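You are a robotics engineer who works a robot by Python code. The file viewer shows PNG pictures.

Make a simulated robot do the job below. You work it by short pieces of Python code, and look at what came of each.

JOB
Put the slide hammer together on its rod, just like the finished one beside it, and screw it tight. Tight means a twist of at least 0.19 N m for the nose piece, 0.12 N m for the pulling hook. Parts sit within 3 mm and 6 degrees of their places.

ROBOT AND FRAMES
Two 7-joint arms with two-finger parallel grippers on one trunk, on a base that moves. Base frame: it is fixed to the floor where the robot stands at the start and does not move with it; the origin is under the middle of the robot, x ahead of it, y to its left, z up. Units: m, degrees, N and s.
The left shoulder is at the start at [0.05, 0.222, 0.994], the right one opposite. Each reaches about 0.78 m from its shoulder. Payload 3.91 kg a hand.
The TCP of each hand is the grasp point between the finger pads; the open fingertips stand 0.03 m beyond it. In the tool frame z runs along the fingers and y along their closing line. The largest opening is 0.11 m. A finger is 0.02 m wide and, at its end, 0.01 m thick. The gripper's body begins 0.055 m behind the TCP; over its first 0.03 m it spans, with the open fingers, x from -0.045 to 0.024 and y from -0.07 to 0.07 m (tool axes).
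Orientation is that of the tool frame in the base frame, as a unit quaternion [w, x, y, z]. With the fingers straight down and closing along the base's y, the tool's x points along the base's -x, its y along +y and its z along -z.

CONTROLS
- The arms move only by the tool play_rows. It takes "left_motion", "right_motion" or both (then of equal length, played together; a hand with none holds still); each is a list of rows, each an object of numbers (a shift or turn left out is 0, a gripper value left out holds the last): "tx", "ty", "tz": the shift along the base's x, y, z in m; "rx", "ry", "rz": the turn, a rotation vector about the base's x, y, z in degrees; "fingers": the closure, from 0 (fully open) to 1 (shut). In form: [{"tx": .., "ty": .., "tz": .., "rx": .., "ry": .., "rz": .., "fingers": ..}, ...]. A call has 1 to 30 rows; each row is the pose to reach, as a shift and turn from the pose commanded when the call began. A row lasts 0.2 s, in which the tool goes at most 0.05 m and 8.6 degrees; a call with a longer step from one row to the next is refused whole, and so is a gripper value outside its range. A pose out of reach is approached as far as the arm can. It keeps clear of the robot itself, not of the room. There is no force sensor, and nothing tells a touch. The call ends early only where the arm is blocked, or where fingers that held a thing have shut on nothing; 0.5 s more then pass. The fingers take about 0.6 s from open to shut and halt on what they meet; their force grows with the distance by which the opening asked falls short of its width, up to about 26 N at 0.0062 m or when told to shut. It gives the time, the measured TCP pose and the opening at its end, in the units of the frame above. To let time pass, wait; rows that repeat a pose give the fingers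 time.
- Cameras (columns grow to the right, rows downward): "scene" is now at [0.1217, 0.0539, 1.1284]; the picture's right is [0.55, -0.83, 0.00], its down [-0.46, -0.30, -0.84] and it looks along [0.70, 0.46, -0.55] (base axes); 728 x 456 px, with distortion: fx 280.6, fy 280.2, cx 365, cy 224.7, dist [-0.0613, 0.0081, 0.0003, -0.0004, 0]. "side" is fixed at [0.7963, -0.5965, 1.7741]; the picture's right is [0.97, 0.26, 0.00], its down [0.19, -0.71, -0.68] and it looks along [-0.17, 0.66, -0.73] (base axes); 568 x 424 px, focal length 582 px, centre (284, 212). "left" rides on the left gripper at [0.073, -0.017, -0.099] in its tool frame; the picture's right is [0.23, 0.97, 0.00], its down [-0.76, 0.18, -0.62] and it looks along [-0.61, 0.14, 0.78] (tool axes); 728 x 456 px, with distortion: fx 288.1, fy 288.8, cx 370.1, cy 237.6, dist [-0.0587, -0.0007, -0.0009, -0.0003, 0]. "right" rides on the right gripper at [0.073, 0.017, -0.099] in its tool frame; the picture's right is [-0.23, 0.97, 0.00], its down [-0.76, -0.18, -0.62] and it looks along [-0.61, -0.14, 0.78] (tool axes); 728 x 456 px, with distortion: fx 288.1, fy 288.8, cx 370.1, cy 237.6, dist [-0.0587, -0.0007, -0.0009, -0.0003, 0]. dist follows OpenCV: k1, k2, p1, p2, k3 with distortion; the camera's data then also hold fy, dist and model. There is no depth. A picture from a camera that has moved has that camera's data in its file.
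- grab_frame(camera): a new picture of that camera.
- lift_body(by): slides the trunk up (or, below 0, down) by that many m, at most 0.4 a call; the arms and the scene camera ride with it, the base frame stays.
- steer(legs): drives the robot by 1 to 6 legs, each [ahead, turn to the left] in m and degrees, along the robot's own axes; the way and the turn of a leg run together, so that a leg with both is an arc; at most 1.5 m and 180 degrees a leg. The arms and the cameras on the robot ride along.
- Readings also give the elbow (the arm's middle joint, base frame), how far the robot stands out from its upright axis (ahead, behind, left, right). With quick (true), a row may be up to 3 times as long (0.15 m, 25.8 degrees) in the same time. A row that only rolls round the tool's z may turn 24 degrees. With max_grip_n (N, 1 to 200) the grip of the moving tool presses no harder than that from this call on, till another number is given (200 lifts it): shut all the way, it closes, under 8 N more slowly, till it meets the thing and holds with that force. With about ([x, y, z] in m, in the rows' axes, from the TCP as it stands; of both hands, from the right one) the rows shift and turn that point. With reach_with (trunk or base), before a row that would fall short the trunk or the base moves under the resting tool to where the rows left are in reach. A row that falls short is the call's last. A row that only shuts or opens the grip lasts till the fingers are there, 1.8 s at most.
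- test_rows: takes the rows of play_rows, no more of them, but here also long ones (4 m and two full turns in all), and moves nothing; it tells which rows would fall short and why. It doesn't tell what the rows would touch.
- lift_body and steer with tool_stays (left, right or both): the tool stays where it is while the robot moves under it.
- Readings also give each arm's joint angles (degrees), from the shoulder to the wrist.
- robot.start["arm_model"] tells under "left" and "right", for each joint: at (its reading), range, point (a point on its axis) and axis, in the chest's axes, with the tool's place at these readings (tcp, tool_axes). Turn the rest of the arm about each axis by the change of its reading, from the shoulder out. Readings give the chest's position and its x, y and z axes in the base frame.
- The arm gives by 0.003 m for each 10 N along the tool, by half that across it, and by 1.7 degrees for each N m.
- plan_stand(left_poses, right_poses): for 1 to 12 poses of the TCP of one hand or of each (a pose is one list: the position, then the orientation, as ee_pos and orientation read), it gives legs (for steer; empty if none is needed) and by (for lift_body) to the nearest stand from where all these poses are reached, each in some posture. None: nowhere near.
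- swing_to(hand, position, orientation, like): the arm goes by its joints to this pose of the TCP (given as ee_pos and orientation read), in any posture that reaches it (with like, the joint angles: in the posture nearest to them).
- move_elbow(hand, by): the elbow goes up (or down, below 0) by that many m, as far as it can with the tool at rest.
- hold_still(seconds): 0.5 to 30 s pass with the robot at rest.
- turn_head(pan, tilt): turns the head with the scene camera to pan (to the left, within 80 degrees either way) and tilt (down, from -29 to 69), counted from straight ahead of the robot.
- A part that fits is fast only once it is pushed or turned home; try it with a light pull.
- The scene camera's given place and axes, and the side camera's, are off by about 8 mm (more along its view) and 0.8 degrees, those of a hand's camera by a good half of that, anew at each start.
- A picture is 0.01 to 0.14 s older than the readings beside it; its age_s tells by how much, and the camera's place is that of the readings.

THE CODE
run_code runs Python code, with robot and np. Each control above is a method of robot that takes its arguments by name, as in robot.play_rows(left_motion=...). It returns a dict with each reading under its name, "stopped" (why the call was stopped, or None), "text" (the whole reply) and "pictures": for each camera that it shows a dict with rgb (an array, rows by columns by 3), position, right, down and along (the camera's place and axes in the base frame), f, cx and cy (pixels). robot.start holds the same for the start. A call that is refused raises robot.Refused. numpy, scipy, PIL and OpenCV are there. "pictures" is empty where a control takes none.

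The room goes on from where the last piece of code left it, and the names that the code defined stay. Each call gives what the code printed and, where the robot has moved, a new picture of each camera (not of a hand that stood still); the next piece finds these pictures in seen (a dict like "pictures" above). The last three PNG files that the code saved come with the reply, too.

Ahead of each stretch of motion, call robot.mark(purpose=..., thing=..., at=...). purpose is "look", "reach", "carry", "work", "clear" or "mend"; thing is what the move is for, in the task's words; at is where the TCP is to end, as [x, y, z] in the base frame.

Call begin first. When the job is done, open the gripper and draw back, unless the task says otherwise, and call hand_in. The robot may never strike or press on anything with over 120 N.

Request:
begin()

```text
The code runs in /workdir/runs/start0.
clock: 0.0
left_ee_pos: [0.3221, 0.2423, 1.1066]
left_orientation: [0.0, 0.0, 1.0, 0.0]
left_opening: 0.1097
left_joint angles: [-10.9, 136.8, 46.9, 99.7, -37.9, 103.7, -138.8]
left_elbow: [0.1074, 0.4153, 1.2138]
right_ee_pos: [0.4004, -0.0485, 1.1346]
right_orientation: [-0.001, 0.001, 1.0, 0.0]
right_opening: 0.1099
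right_joint angles: [132.0, 12.7, -87.6, 66.2, -54.5, 115.2, -117.4]
right_elbow: [0.2665, -0.2688, 1.194]
trunk travel left (down, up): [-0.236, 0.247]
robot x, y, heading: [0.0014, -0.0031, -0.1]
stands out: [0.446, 0.293, 0.49, 0.331]
chest position: [-0.0003, 0.0, 0.9933]
chest axes: [[1.0, 0.0, 0.0], [0.0, 1.0, 0.0], [0.0, 0.0, 1.0]]
head pan, tilt: [33.4, 33.0]
at 0 s; pictures: scene, right, left, side
```

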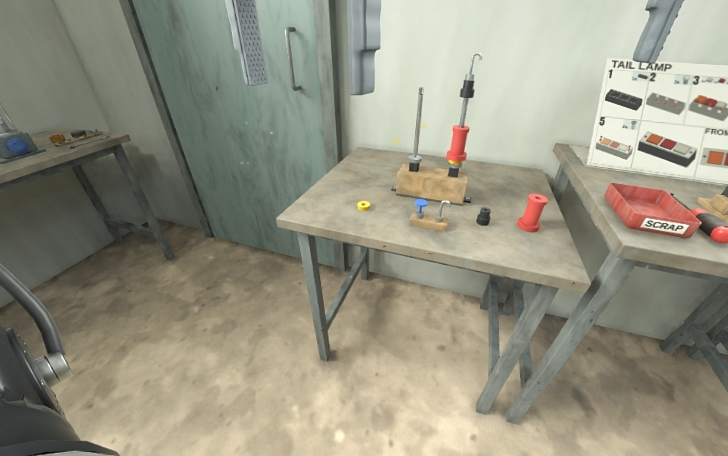

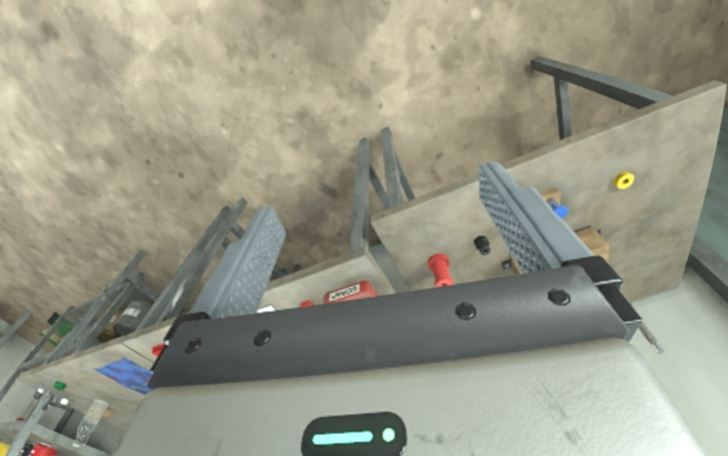

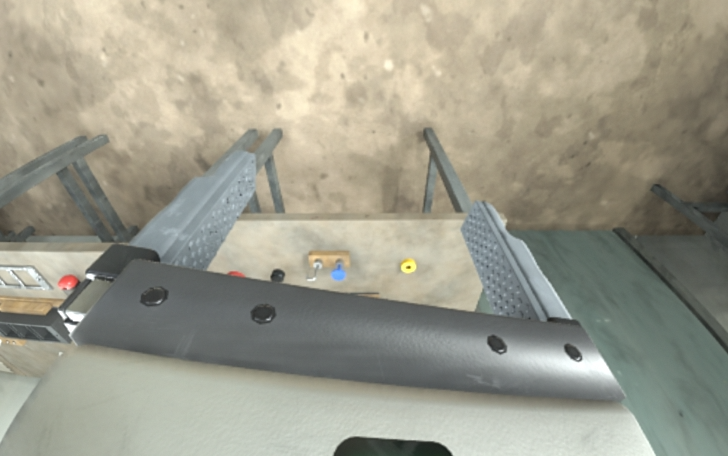

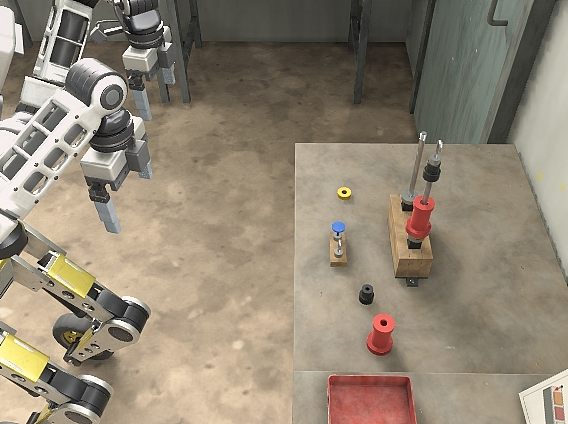

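```python
import cv2, json
from PIL import Image
S=robot.start
print(S.keys())
print(S['text'])
print(json.dumps(S['arm_model'],default=lambda o:np.asarray(o).tolist()))
for k,p in S['pictures'].items():
    print(k,{a:(b if a!='rgb' else b.shape) for a,b in p.items()})
def crop(p,box,s,name):
    im=p['rgb'] if isinstance(p,dict) else p
    x0,y0,x1,y1=box
    c=cv2.resize(np.asarray(im)[y0:y1,x0:x1].astype(np.uint8),None,fx=s,fy=s,interpolation=cv2.INTER_CUBIC)
    Image.fromarray(c).save(name)
crop(S['pictures']['scene'],(340,40,570,250),5,'a.png')
crop(S['pictures']['side'],(310,120,470,370),5,'b.png')
```

```text
dict_keys(['stopped', 'text', 'clock', 'left_ee_pos', 'left_orientation', 'left_opening', 'left_joint angles', 'left_elbow', 'right_ee_pos', 'right_orientation', 'right_opening', 'right_joint angles', 'right_elbow', 'trunk travel left (down, up)', 'robot x, y, heading', 'stands out', 'chest position', 'chest axes', 'head pan, tilt', 'pictures', 'arm_model'])
clock: 0.0
left_ee_pos: [0.3221, 0.2423, 1.1066]
left_orientation: [0.0, 0.0, 1.0, 0.0]
left_opening: 0.1097
left_joint angles: [-10.9, 136.8, 46.9, 99.7, -37.9, 103.7, -138.8]
left_elbow: [0.1074, 0.4153, 1.2138]
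right_ee_pos: [0.4004, -0.0485, 1.1346]
right_orientation: [-0.001, 0.001, 1.0, 0.0]
right_opening: 0.1099
right_joint angles: [132.0, 12.7, -87.6, 66.2, -54.5, 115.2, -117.4]
right_elbow: [0.2665, -0.2688, 1.194]
trunk travel left (down, up): [-0.236, 0.247]
robot x, y, heading: [0.0014, -0.0031, -0.1]
stands out: [0.446, 0.293, 0.49, 0.331]
chest position: [-0.0003, 0.0, 0.9933]
chest axes: [[1.0, 0.0, 0.0], [0.0, 1.0, 0.0], [0.0, 0.0, 1.0]]
head pan, tilt: [33.4, 33.0]
{"left": {"at": [-10.89, 136.79, 46.91, 99.67, -37.93, 103.69, -138.82], "range": [[-66.0, 170.0], [-23.0, 147.0], [-147.0, 147.0], [2.0, 144.0], [-164.0, 164.0], [-115.0, 115.0], [-172.0, 172.0]], "point": [[0.05, 0.1578, 0.0], [0.05, 0.2222, 0.0], [0.0623, 0.2834, 0.0639], [0.1063, 0.4154, 0.2202], [0.179, 0.3681, 0.2574], [0.3222, 0.2429, 0.3037], [0.3222, 0.2428, 0.2487]], "axis": [[0.0, -1.0, 0.0], [0.982, 0.0, -0.1889], [-0.1377, -0.6847, -0.7157], [0.6288, 0.4979, -0.5973], [-0.7313, 0.6397, -0.2367], [0.6584, 0.7527, -0.0001], [0.0, 0.0001, 1.0]], "slides": [false, false, false, false, false, false, false], "tcp": [0.3222, 0.2428, 0.1137], "tool_axes": [[-1.0, 0.0, 0.0], [0.0, 1.0, -0.0001], [0.0, -0.0001, -1.0]]}, "right": {"at": [131.99, 12.68, -87.63, 66.21, -54.49, 115.16, -117.37], "range": [[-66.0, 170.0], [-23.0, 147.0], [-147.0, 147.0], [2.0, 144.0], [-164.0, 164.0], [-115.0, 115.0], [-172.0, 172.0]], "point": [[0.05, -0.1578, 0.0], [0.05, -0.2222, 0.0], [0.1147, -0.2418, 0.0583], [0.2685, -0.268, 0.1978], [0.3191, -0.2059, 0.2475], [0.4006, -0.0485, 0.3309], [0.4006, -0.0485, 0.2759]], "axis": [[0.0, -1.0, 0.0], [0.669, 0.0, -0.7433], [0.7251, -0.2194, 0.6527], [-0.6752, -0.0404, 0.7365], [0.4162, 0.8035, 0.4256], [-0.8879, 0.46, -0.0001], [0.0003, 0.0004, -1.0]], "slides": [false, false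, false, false, false, false, false], "tcp": [0.4006, -0.0484, 0.1409], "tool_axes": [[-1.0, 0.0003, -0.0003], [0.0003, 1.0, 0.0004], [0.0003, 0.0004, -1.0]]}}
scene {'position': array([0.1217, 0.0539, 1.1284]), 'right': array([ 0.5506, -0.8348,  0.    ]), 'down': array([-0.455 , -0.3001, -0.8384]), 'along': array([ 0.6999,  0.4616, -0.545 ]), 'f': 280.6, 'cx': 365.0, 'cy': 224.7, 'fy': 280.2, 'dist': array([-0.0613,  0.0081,  0.0003, -0.0004,  0.    ]), 'model': 'radial', 'age_s': 0.018, 'rgb': (456, 728, 3)}
right {'position': array([ 0.3276, -0.0312,  1.2345]), 'right': array([0.2273, 0.9738, 0.    ]), 'down': array([ 0.7612, -0.1778,  0.6238]), 'along': array([ 0.6074, -0.1417, -0.7816]), 'f': 288.1, 'cx': 370.1, 'cy': 237.6, 'fy': 288.8, 'dist': array([-0.0587, -0.0007, -0.0009, -0.0003,  0.    ]), 'model': 'radial', 'age_s': 0.021, 'rgb': (456, 728, 3)}
left {'position': array([0.2495, 0.2253, 1.2056]), 'right': array([-2.265e-01,  9.740e-01, -2.000e-04]), 'down': array([0.7627, 0.1775, 0.622 ]), 'along': array([ 0.6058,  0.1407, -0.7831]), 'f': 288.1, 'cx': 370.1, 'cy': 237.6, 'fy': 288.8, 'dist': array([-0.0587, -0.0007, -0.0009, -0.0003,  0.    ]), 'model': 'radial', 'age_s': 0.042, 'rgb': (456, 728, 3)}
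side {'position': array([ 0.7963, -0.5965,  1.7741]), 'right': array([0.9665, 0.2568, 0.    ]), 'down': array([ 0.1886, -0.71  , -0.6785]), 'along': array([-0.1742,  0.6557, -0.7346]), 'f': 582.5, 'cx': 284.0, 'cy': 212.0, 'age_s': 0.112, 'rgb': (424, 568, 3)}
at 0 s; pictures: a.png, b.png
```

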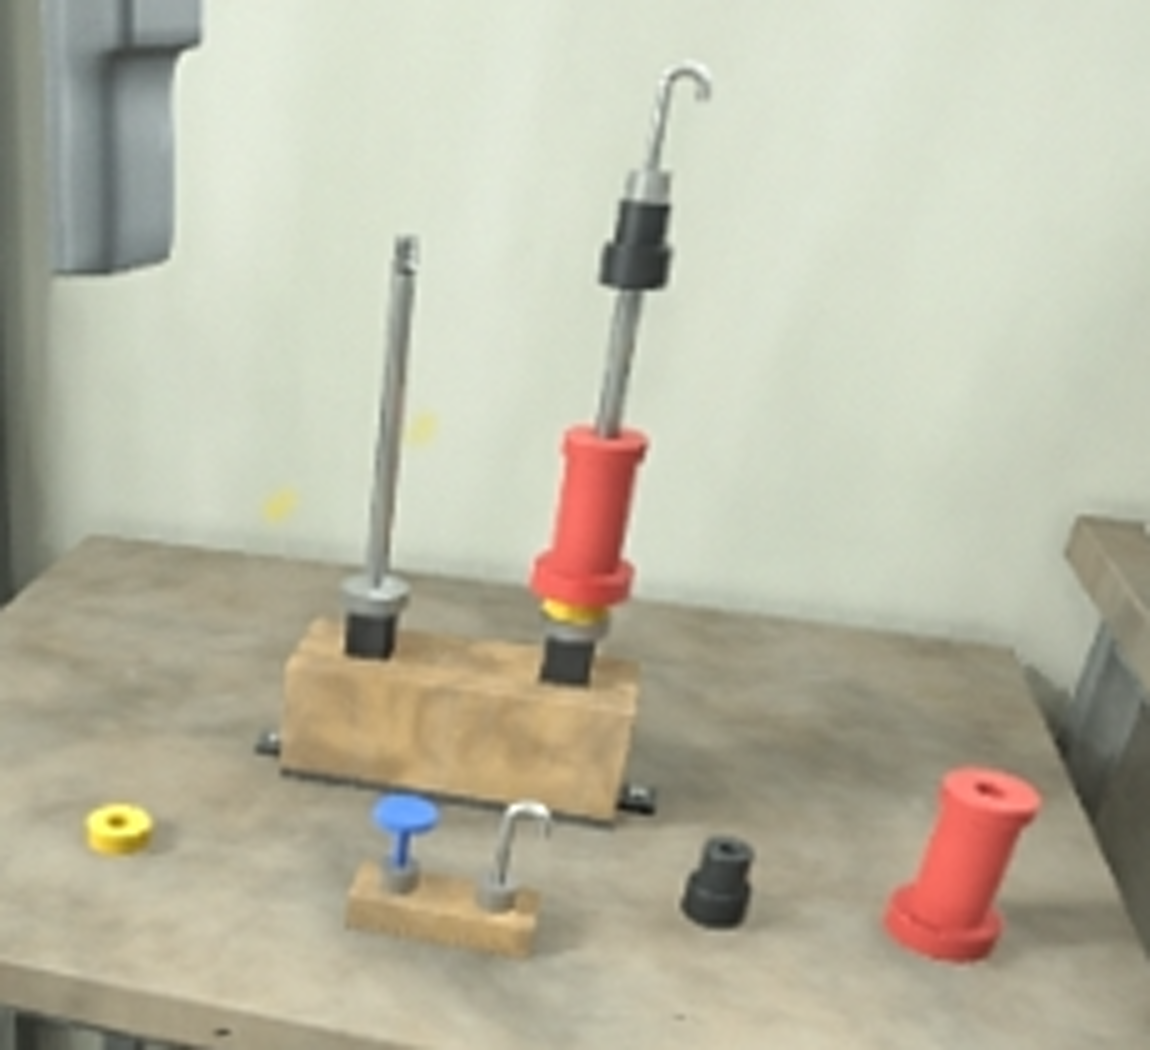

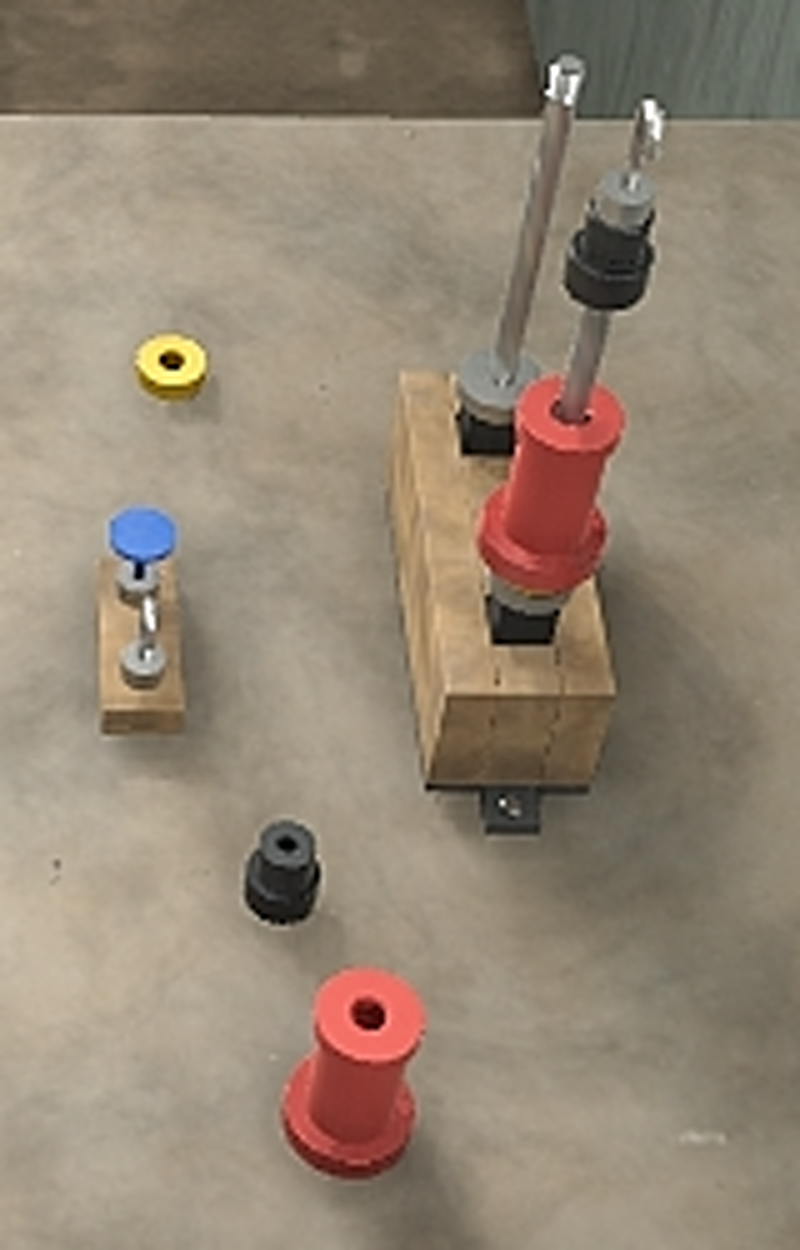

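```python
from scipy.spatial.transform import Rotation as R
from scipy.optimize import least_squares
np.set_printoptions(precision=4,suppress=True,linewidth=160)
def camK(p):
    K=np.array([[p['f'],0,p['cx']],[0,p.get('fy',p['f']),p['cy']],[0,0,1.]])
    d=np.asarray(p.get('dist',np.zeros(5)),float)
    return K,d
def camR(p):
    M=np.array([p['right'],p['down'],p['along']],float)
    U,_,Vt=np.linalg.svd(M); return U@Vt
def ray(p,uv):
    K,d=camK(p)
    n=cv2.undistortPointsIter(np.array([[uv]],float),K,d,None,None,(cv2.TERM_CRITERIA_COUNT|cv2.TERM_CRITERIA_EPS,100,1e-10))[0,0]
    v=camR(p).T@np.array([n[0],n[1],1.]); return np.asarray(p['position'],float),v/np.linalg.norm(v)
def proj(p,X):
    K,d=camK(p); X=np.atleast_2d(np.asarray(X,float))
    Xc=(X-np.asarray(p['position']))@camR(p).T
    x=Xc[:,0]/Xc[:,2]; y=Xc[:,1]/Xc[:,2]; r2=x*x+y*y
    f=1+d[0]*r2+d[1]*r2**2+d[4]*r2**3
    xd=x*f+2*d[2]*x*y+d[3]*(r2+2*x*x); yd=y*f+d[2]*(r2+2*y*y)+2*d[3]*x*y
    o=np.stack([K[0,0]*xd+K[0,2],K[1,1]*yd+K[1,2]],1)
    return o if len(o)>1 else o[0]
def tri(obs):
    A=np.zeros((3,3));b=np.zeros(3)
    for p,uv in obs:
        o,v=ray(p,uv);M=np.eye(3)-np.outer(v,v);A+=M;b+=M@o
    X=np.linalg.solve(A,b)
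    return X,[proj(p,X)-np.array(uv) for p,uv in obs]
def onz(p,uv,z):
    o,v=ray(p,uv); return o+v*(z-o[2])/v[2]
P0=S['pictures']
sc=lambda x,y:(340+(x+.5)/5-.5,40+(y+.5)/5-.5)
sd=lambda x,y:(310+(x+.5)/5-.5,120+(y+.5)/5-.5)
pts={'ringtop':(sc(118,821),sd(171,360)),'rodtop':(sc(406,239),sd(567,64)),'collar':(sc(376,587),sd(501,378)),
'blue':(sc(406,814),sd(142,534)),'nosetop':(sc(729,848),sd(287,843)),'wtop':(sc(990,789),sd(369,1013)),
'hookbase':(sc(499,885),sd(143,657)),'mwtop':(sc(606,436),sd(571,413)),'mhookbase':(sc(650,173),sd(626,187)),'blockcorner':(sc(634,709),sd(444,692)),'blockbot':(sc(613,823),sd(425,790)),'tablecorner':((278,217.5),(295,143.5))}
for k,(a,b) in pts.items():
    X,e=tri([(P0['scene'],a),(P0['side'],b)]); print(k,X,np.round(e,1).tolist())
crop(P0['left'],(210,200,480,320),4,'a.png')
crop(P0['right'],(400,140,680,360),4,'b.png')
```

```text
ringtop [0.679  0.4234 0.7564] [[1.2, 1.6], [0.4, -2.2]]
rodtop [0.8305 0.3508 1.0363] [[1.7, 2.6], [0.1, -3.7]]
collar [0.8336 0.3514 0.8566] [[1.3, 1.8], [0.5, -2.8]]
blue [0.693  0.2659 0.8023] [[1.1, 1.6], [0.6, -2.0]]
nosetop [0.7829 0.1299 0.7839] [[1.1, 1.5], [0.8, -2.0]]
wtop [0.8264 0.028  0.8282] [[1.2, 1.4], [1.0, -2.1]]
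hookbase [0.7046 0.2194 0.7729] [[0.9, 1.2], [0.6, -1.5]]
mwtop [0.8587 0.2442 0.9502] [[1.6, 2.2], [0.6, -3.5]]
mhookbase [0.8569 0.2432 1.0707] [[1.8, 2.8], [0.3, -4.2]]
blockcorner [0.8341 0.1984 0.8204] [[1.5, 2.0], [0.9, -3.0]]
blockbot [0.8358 0.1979 0.7518] [[1.3, 1.7], [0.9, -2.5]]
tablecorner [0.5146 0.5808 0.7445] [[1.2, 1.5], [0.1, -1.8]]
at 0 s; pictures: a.png, b.png
```

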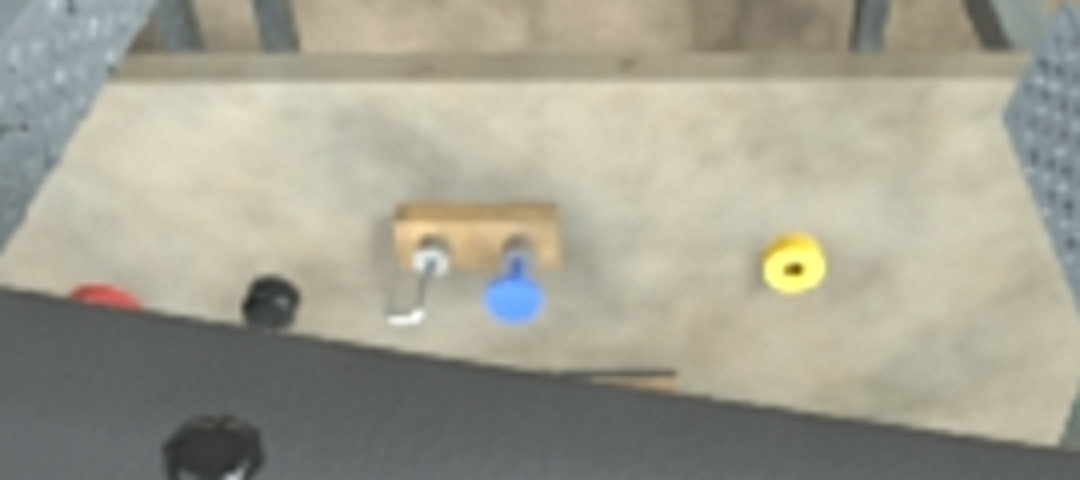

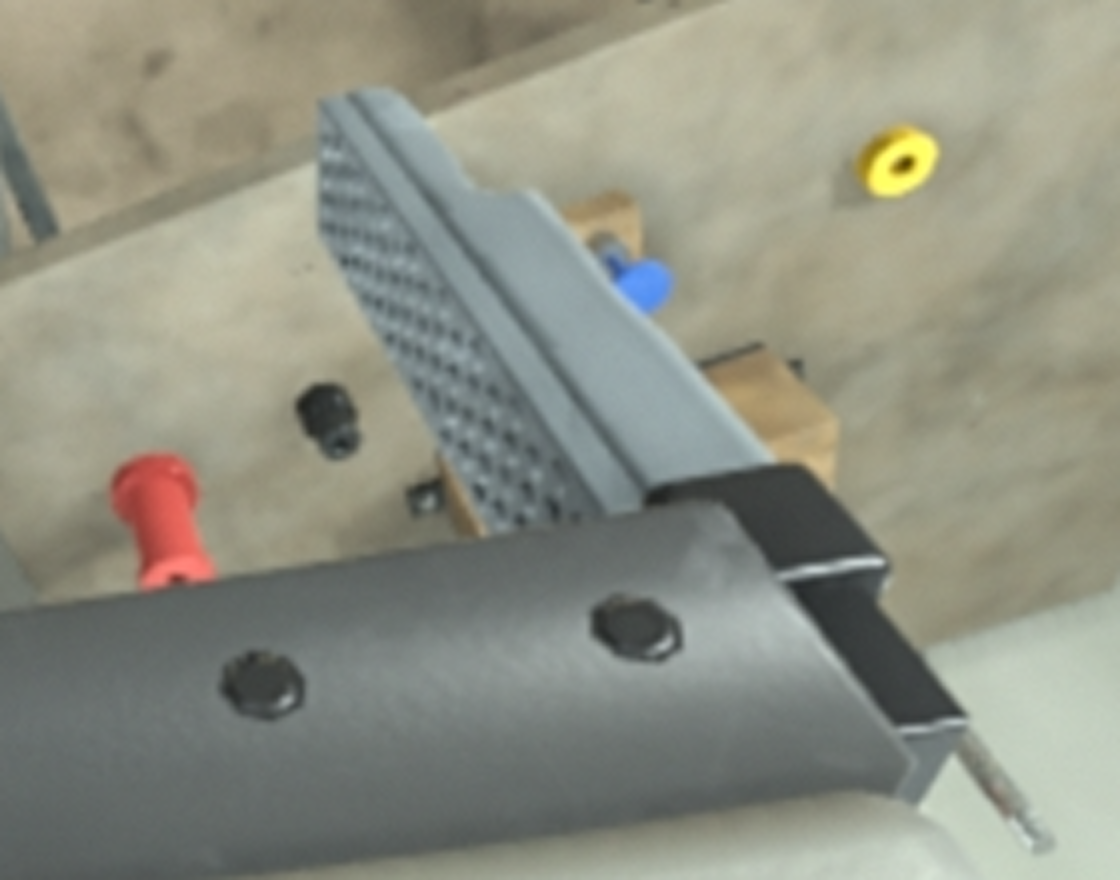

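```python
print('wheel',onz(P0['side'],(72,338),0.08))
print('table legs',onz(P0['scene'],(325,359),0),onz(P0['scene'],(483,411),0),onz(P0['scene'],(513,421),0))
print('edge',onz(P0['side'],(295,143.5),0.745),onz(P0['side'],(294,371),0.745),onz(P0['scene'],(278,217.5),0.745),onz(P0['scene'],(590,284),0.745))
AM=S['arm_model']
def fk(h,q,full=False):
    m=AM[h]; Rm=np.eye(3); t=np.zeros(3); pts=[];axs=[]
    for i in range(7):
        p=np.array(m['point'][i]); a=np.array(m['axis'][i]); a=a/np.linalg.norm(a)
        pts.append(Rm@p+t); axs.append(Rm@a)
        Ri=cv2.Rodrigues(a*np.radians(q[i]-m['at'][i]))[0]
        t=t+Rm@(p-Ri@p); Rm=Rm@Ri
    P=Rm@np.array(m['tcp'])+t; T=Rm@np.array(m['tool_axes']).T
    return (P,T,np.array(pts),np.array(axs)) if full else (P,T)
def ik(h,P,T,q0,it=150,center=0.0):
    rg=np.array(AM[h]['range']); q=np.array(q0,float); mid=rg.mean(1); half=(rg[:,1]-rg[:,0])/2
    for k in range(it):
        p,t,pts,axs=fk(h,q,True)
        e=np.r_[P-p,0.2*R.from_matrix(T@t.T).as_rotvec()]
        J=np.r_[np.cross(axs,p-pts).T,0.2*axs.T]
        Ji=J.T@np.linalg.inv(J@J.T+1e-4*np.eye(6))
        dq=Ji@e
        if center and k<it-20:
            g=-((q-mid)/half)**5*center; dq+=(np.eye(7)-Ji@J)@g
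        n=np.abs(dq).max()
        if n>0.25: dq*=0.25/n
        q=np.clip(q+np.degrees(dq),rg[:,0],rg[:,1])
        if n<1e-4: break
    return q,np.linalg.norm(e)
def Tside(yaw,tilt):
    y,t=np.radians([yaw,tilt])
    z=np.array([np.cos(y)*np.cos(t),np.sin(y)*np.cos(t),-np.sin(t)]); yy=np.array([np.sin(y),-np.cos(y),0])
    return np.array([np.cross(yy,z),yy,z]).T
for h in('left','right'):
    print(h,fk(h,np.zeros(7),True))
crop(P0['side'],(0,0,284,424),3,'a.png')
```

```text
wheel [-0.1362  0.1891  0.08  ]
table legs [0.5942 0.5706 0.    ] [ 0.7506 -0.057   0.    ] [ 0.7736 -0.1605  0.    ]
edge [0.5163 0.5728 0.745 ] [ 0.6775 -0.0748  0.745 ] [0.5173 0.5884 0.745 ] [ 0.6786 -0.1055  0.745 ]
left (array([ 0.0499,  0.2222, -0.7756]), array([[-1.    ,  0.    , -0.0001],
       [ 0.    ,  1.    , -0.    ],
       [ 0.0001, -0.    , -1.    ]]), array([[ 0.05  ,  0.1578,  0.    ],
       [ 0.05  ,  0.2222,  0.    ],
       [ 0.05  ,  0.2221, -0.0893],
       [ 0.07  ,  0.2221, -0.2976],
       [ 0.05  ,  0.2222, -0.3899],
       [ 0.05  ,  0.2221, -0.5856],
       [ 0.05  ,  0.2222, -0.6406]]), array([[ 0.    , -1.    ,  0.    ],
       [ 1.    ,  0.    ,  0.    ],
       [-0.0001,  0.    ,  1.    ],
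       [ 0.    , -1.    ,  0.    ],
       [ 0.    , -0.    ,  1.    ],
       [ 0.    , -1.    ,  0.    ],
       [ 0.0001,  0.    ,  1.    ]]))
right (array([ 0.05  , -0.222 , -0.7756]), array([[-1.    ,  0.0001,  0.0001],
       [ 0.0001,  1.    ,  0.0001],
       [-0.0001,  0.0001, -1.    ]]), array([[ 0.05  , -0.1578,  0.    ],
       [ 0.05  , -0.2222,  0.    ],
       [ 0.05  , -0.2222, -0.0893],
       [ 0.0701, -0.2221, -0.2976],
       [ 0.05  , -0.2221, -0.3897],
       [ 0.05  , -0.2221, -0.5856],
       [ 0.05  , -0.2221, -0.6406]]), array([[ 0.    , -1.    ,  0.    ],
       [-1.    ,  0.    ,  0.    ],
       [ 0.    ,  0.0001, -1.    ],
       [-0.0001, -1.    , -0.0001],
       [ 0.0001,  0.0001, -1.    ],
       [-0.0001, -1.    , -0.0001],
       [ 0.0001,  0.0001, -1.    ]]))
at 0 s; pictures: a.png
```

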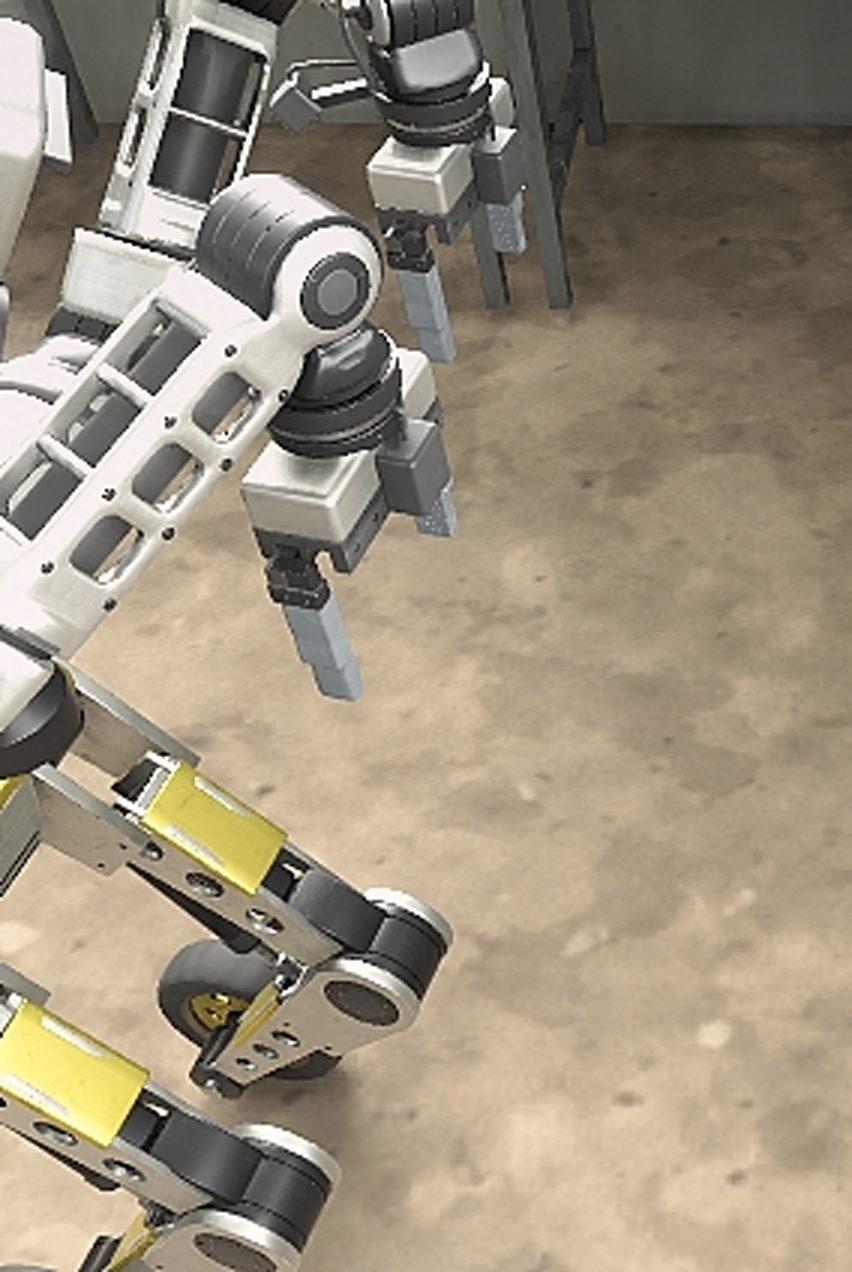

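```python
rod=np.array([0.832,0.351,1.036]); 
rg=np.array(AM['left']['range'])
def margin(q): return np.minimum(q-rg[:,0],rg[:,1]-q)
def tasks():
    L=[]
    for n,X,yaw,tilt,dz in [('ring',[0.679,0.423,0.752],15,35,0.02),('ringtop',[.832,.351,1.06],5,35,0.02),('ringbot',[.832,.351,0.865],5,35,0.02),
        ('w',[.826,.028,0.795],-10,25,0.012),('wtop',[.832,.351,1.11],5,25,0.012),('wbot',[.832,.351,0.92],5,25,0.012),
        ('nose',[.783,.13,0.755],0,90,0.02),('nosetop',[.832,.351,1.07],0,90,0.02),('hook',[.705,.219,0.77],0,90,0.022),('hooktop',[.832,.351,1.14],0,90,0.022)]:
        T=Tside(yaw,tilt); L.append((n,np.array(X)-dz*T[:,2],T))
    return L
for bx,lift in [(0.30,0.12),(0.34,0.12),(0.34,0.2),(0.37,0.16)]:
    print(bx,lift)
    q=np.array([20,30,0,90,0,-30,0.])
    for n,P,T in tasks():
        q,e=ik('left',P-np.array([bx,0,0.9933+lift]),T,q,center=0.1)
        print('  ',n,np.round(q),round(e,4),round(margin(q).min()),np.round(fk('left',q,True)[2][3]+[bx,0,0.9933+lift],2))
```

```text
0.3 0.12
   ring [ -7.  85. -47. 119. -25. -48. -63.] 0.0 25 [0.36 0.52 1.07]
   ringtop [  74.   75.  -58.  118.   54.  -68. -131.] 0.0 26 [0.44 0.51 1.1 ]
   ringbot [  53.   74.  -73.  114.   19.  -46. -107.] 0.0 30 [0.44 0.5  1.06]
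   w [ 43.  25. -80.  99. -17. -63. -99.] 0.0 45 [0.54 0.33 0.91]
   wtop [  84.   77.  -66.  119.   48.  -62. -126.] 0.0 25 [0.43 0.51 1.11]
   wbot [ 55.  76. -73. 118.   9. -46. -99.] 0.0 26 [0.43 0.51 1.07]
   nose [  72.   29.  -92.   82.   76.  -78. -125.] 0.0 37 [0.61 0.35 1.03]
   nosetop [ 113.   44.  -97.   61.  100. -106. -163.] 0.0001 9 [0.56 0.41 1.2 ]
   hook [  71.   52.  -92.  108.   74.  -78. -123.] 0.0 36 [0.54 0.44 1.05]
   hooktop [ 120.   36.  -99.   47.  102. -113. -169.] 0.0001 2 [0.57 0.38 1.24]
0.34 0.12
   ring [ -53.   54.   11.  124.  -17.  -35. -101.] 0.0 13 [0.27 0.47 0.99]
   ringtop [  -9.  110.   13.  126.   59.  -48. -113.] 0.0 18 [0.43 0.5  1.22]
   ringbot [-50. 122.  10. 122.  -1. -43. -55.] 0.0 16 [0.52 0.47 1.2 ]
   w [-66. 147.  39. 123.  -0. -91. -39.] 0.2997 0 [0.63 0.37 1.2 ]
   wtop [  -1.  115.    7.  128.   49.  -42. -102.] 0.0 16 [0.41 0.49 1.24]
   wbot [-43. 117.   8. 126.  -8. -48. -55.] 0.0 18 [0.5  0.49 1.2 ]
   nose [ -66.  147.   42.   98.  101.  -46. -114.] 0.1271 0 [0.63 0.37 1.2 ]
   nosetop [ -47.  133.   52.   75.  118.  -94. -161.] 0.0001 11 [0.56 0.43 1.25]
   hook [ -66.  143.   30.  117.   89.  -42. -110.] 0.0004 0 [0.62 0.39 1.2 ]
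   hooktop [ -45.  138.   57.   64.  119. -104. -164.] 0.0001 8 [0.56 0.41 1.27]
0.34 0.2
   ring [-12.  74. -51. 108. -42. -47. -54.] 0.0 36 [0.38 0.5  1.1 ]
   ringtop [  38.   82.  -38.  128.   41.  -59. -121.] 0.0 16 [0.44 0.52 1.16]
   ringbot [ 26.  71. -59. 112.   0. -43. -97.] 0.0 32 [0.45 0.5  1.1 ]
   w [ 27.  22. -74.  92. -34. -56. -96.] 0.0 45 [0.52 0.31 0.94]
   wtop [  50.   86.  -48.  130.   33.  -55. -114.] 0.0 14 [0.43 0.52 1.18]
   wbot [ 29.  75. -61. 117. -13. -45. -85.] 0.0 27 [0.44 0.51 1.12]
   nose [  60.   29.  -90.   83.   65.  -73. -122.] 0.0 42 [0.62 0.35 1.06]
   nosetop [ 104.   56.  -94.   82.   97.  -98. -154.] 0.0 17 [0.57 0.46 1.24]
   hook [  57.   52.  -91.  107.   61.  -71. -120.] 0.0 37 [0.56 0.44 1.08]
   hooktop [ 114.   52.  -97.   76.  102. -105. -156.] 0.0001 10 [0.57 0.45 1.27]
0.37 0.16
   ring [-13.  85. -57. 118. -43. -55. -48.] 0.0 26 [0.42 0.52 1.11]
   ringtop [  1. 114.  -6. 134.  46. -42. -99.] 0.0 10 [0.44 0.49 1.27]
   ringbot [-58. 122.   8. 123. -12. -49. -46.] 0.0001 8 [0.57 0.47 1.22]
   w [ -66.  147.   36.  128.   -5. -106.  -33.] 0.3682 0 [0.66 0.37 1.24]
   wtop [  9. 113.  -9. 135.  36. -42. -94.] 0.0 9 [0.42 0.5  1.27]
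   wbot [  4.  80. -33. 127.  -7. -47. -91.] 0.0 17 [0.44 0.51 1.09]
   nose [  63.   35.  -91.   97.   66.  -77. -115.] 0.0 38 [0.65 0.37 1.04]
   nosetop [ 111.   60.  -96.   88.  100. -103. -151.] 0.0 12 [0.58 0.47 1.21]
   hook [  60.   57.  -91.  119.   62.  -75. -115.] 0.0 25 [0.57 0.46 1.06]
   hooktop [ 122.   55.  -99.   80.  105. -110. -154.] 0.0001 5 [0.58 0.45 1.25]
at 0 s; pictures: none, as the robot has not moved
```

```python
import pickle
LOG=[dict(name='start',r={k:v for k,v in S.items() if k not in('pictures','arm_model')},pics=P0)]
def snap(name,r,cams=('scene','left','side'),n=1):
    pics={}
    for c in cams:
        acc=[]
        for i in range(n):
            g=robot.grab_frame(camera=c); acc.append(g['pictures'][c]['rgb'].astype(np.float32))
        p=dict(g['pictures'][c]); p['rgb']=np.clip(np.mean(acc,0)+.5,0,255).astype(np.uint8); pics[c]=p
    rr={k:v for k,v in r.items() if k!='pictures'}; rr.update({k:v for k,v in g.items() if k not in('pictures','stopped')})
    LOG.append(dict(name=name,r=rr,pics=pics)); return LOG[-1]
robot.mark(purpose='reach',thing='yellow ring of the slide hammer',at=[0.622,0.242,1.307])
r=robot.lift_body(by=0.2); print(r['text'])
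snap('lifted',r,('scene','left','right','side'))
r=robot.steer(legs=[[0.30,0]]); print(r['text'])
L=snap('stand',r,('scene','left','right','side'),n=4)
print(L['r']['text'])
```

```text
clock: 3.0
left_ee_pos: [0.3227, 0.2421, 1.307]
left_orientation: [0.0, 0.0, 1.0, 0.0]
left_opening: 0.1097
left_joint angles: [-10.9, 136.8, 46.9, 99.7, -38.0, 103.7, -138.8]
left_elbow: [0.1088, 0.4196, 1.4112]
right_ee_pos: [0.4011, -0.0493, 1.334]
right_orientation: [-0.001, 0.001, 1.0, 0.0]
right_opening: 0.1099
right_joint angles: [132.0, 12.7, -87.7, 66.3, -54.5, 115.1, -117.4]
right_elbow: [0.2683, -0.2685, 1.3937]
trunk travel left (down, up): [-0.436, 0.047]
robot x, y, heading: [0.0014, -0.0031, -0.1]
stands out: [0.447, 0.293, 0.49, 0.332]
chest position: [0.0005, -0.0003, 1.1933]
chest axes: [[1.0, 0.0, 0.0], [0.0, 1.0, 0.0], [0.0, 0.0, 1.0]]
head pan, tilt: [33.4, 33.0]
clock: 5.4
left_ee_pos: [0.622, 0.2445, 1.3074]
left_orientation: [0.001, -0.002, 1.0, 0.0]
left_opening: 0.1097
left_joint angles: [-10.9, 136.8, 46.9, 99.6, -37.9, 103.7, -138.8]
left_elbow: [0.4034, 0.4186, 1.4133]
right_ee_pos: [0.7006, -0.0452, 1.3335]
right_orientation: [-0.001, -0.001, 1.0, 0.0]
right_opening: 0.1099
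right_joint angles: [132.0, 12.7, -87.7, 66.2, -54.4, 115.2, -117.4]
right_elbow: [0.5653, -0.2675, 1.3885]
trunk travel left (down, up): [-0.435, 0.047]
robot x, y, heading: [0.3023, 0.0012, 0.5]
stands out: [0.447, 0.293, 0.49, 0.331]
chest position: [0.2994, -0.0001, 1.194]
chest axes: [[1.0, 0.0038, -0.0005], [-0.0038, 1.0, 0.0], [0.0005, 0.0, 1.0]]
head pan, tilt: [33.4, 33.0]
taken
at 5 s; pictures: scene, right, left, side
```

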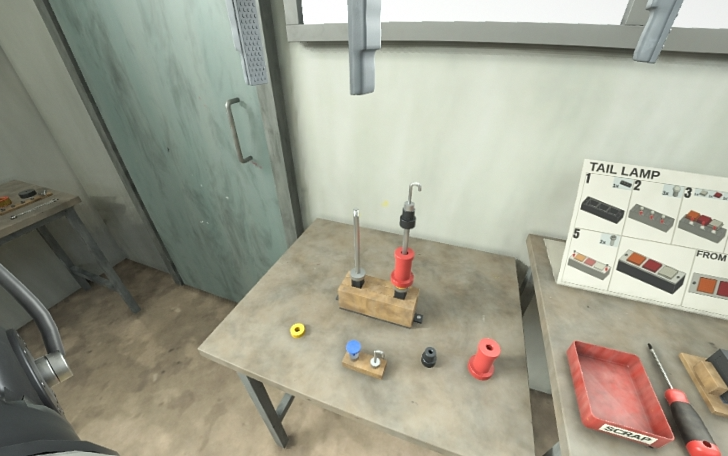

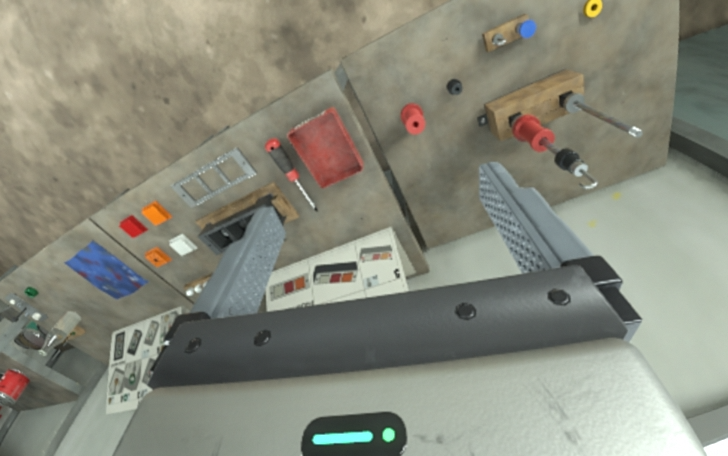

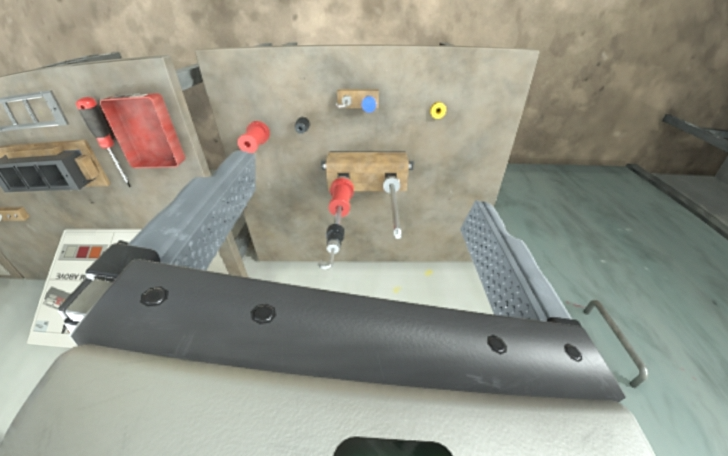

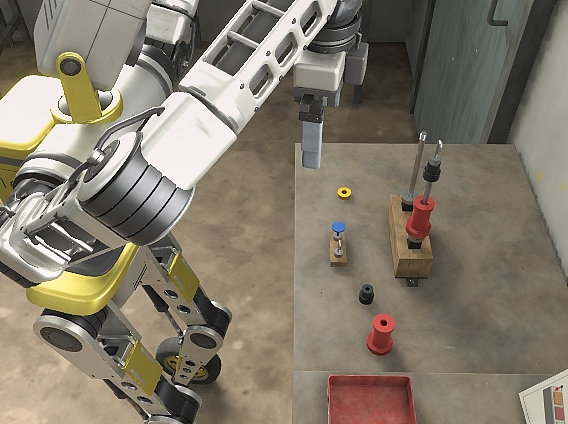

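```python
P1=L['pics']
crop(P1['scene'],(275,170,515,390),5,'a.png')
crop(P1['left'],(225,75,465,285),5,'b.png')
crop(P1['right'],(390,0,660,200),5,'c.png')
for k,p in P1.items(): print(k,{a:b for a,b in p.items() if a in('position','right','down','along')})
print(L['r'].keys())
```

```text
scene {'position': array([0.4213, 0.0548, 1.328 ]), 'right': array([ 0.5537, -0.8327, -0.0002]), 'down': array([-0.4543, -0.3018, -0.8382]), 'along': array([ 0.6979,  0.4642, -0.5454])}
left {'position': array([0.5476, 0.2257, 1.4058]), 'right': array([-0.2312,  0.9729, -0.001 ]), 'down': array([0.7613, 0.1815, 0.6225]), 'along': array([ 0.6058,  0.1431, -0.7827])}
right {'position': array([ 0.6279, -0.0305,  1.4338]), 'right': array([ 0.2229,  0.9749, -0.0005]), 'down': array([ 0.762 , -0.1739,  0.6237]), 'along': array([ 0.6079, -0.1394, -0.7817])}
side {'position': array([ 0.7963, -0.5965,  1.7741]), 'right': array([0.9665, 0.2568, 0.    ]), 'down': array([ 0.1886, -0.71  , -0.6785]), 'along': array([-0.1742,  0.6557, -0.7346])}
dict_keys(['stopped', 'text', 'clock', 'left_ee_pos', 'left_orientation', 'left_opening', 'left_joint angles', 'left_elbow', 'right_ee_pos', 'right_orientation', 'right_opening', 'right_joint angles', 'right_elbow', 'trunk travel left (down, up)', 'robot x, y, heading', 'stands out', 'chest position', 'chest axes', 'head pan, tilt', 'taken'])
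at 5 s; pictures: a.png, b.png, c.png
```

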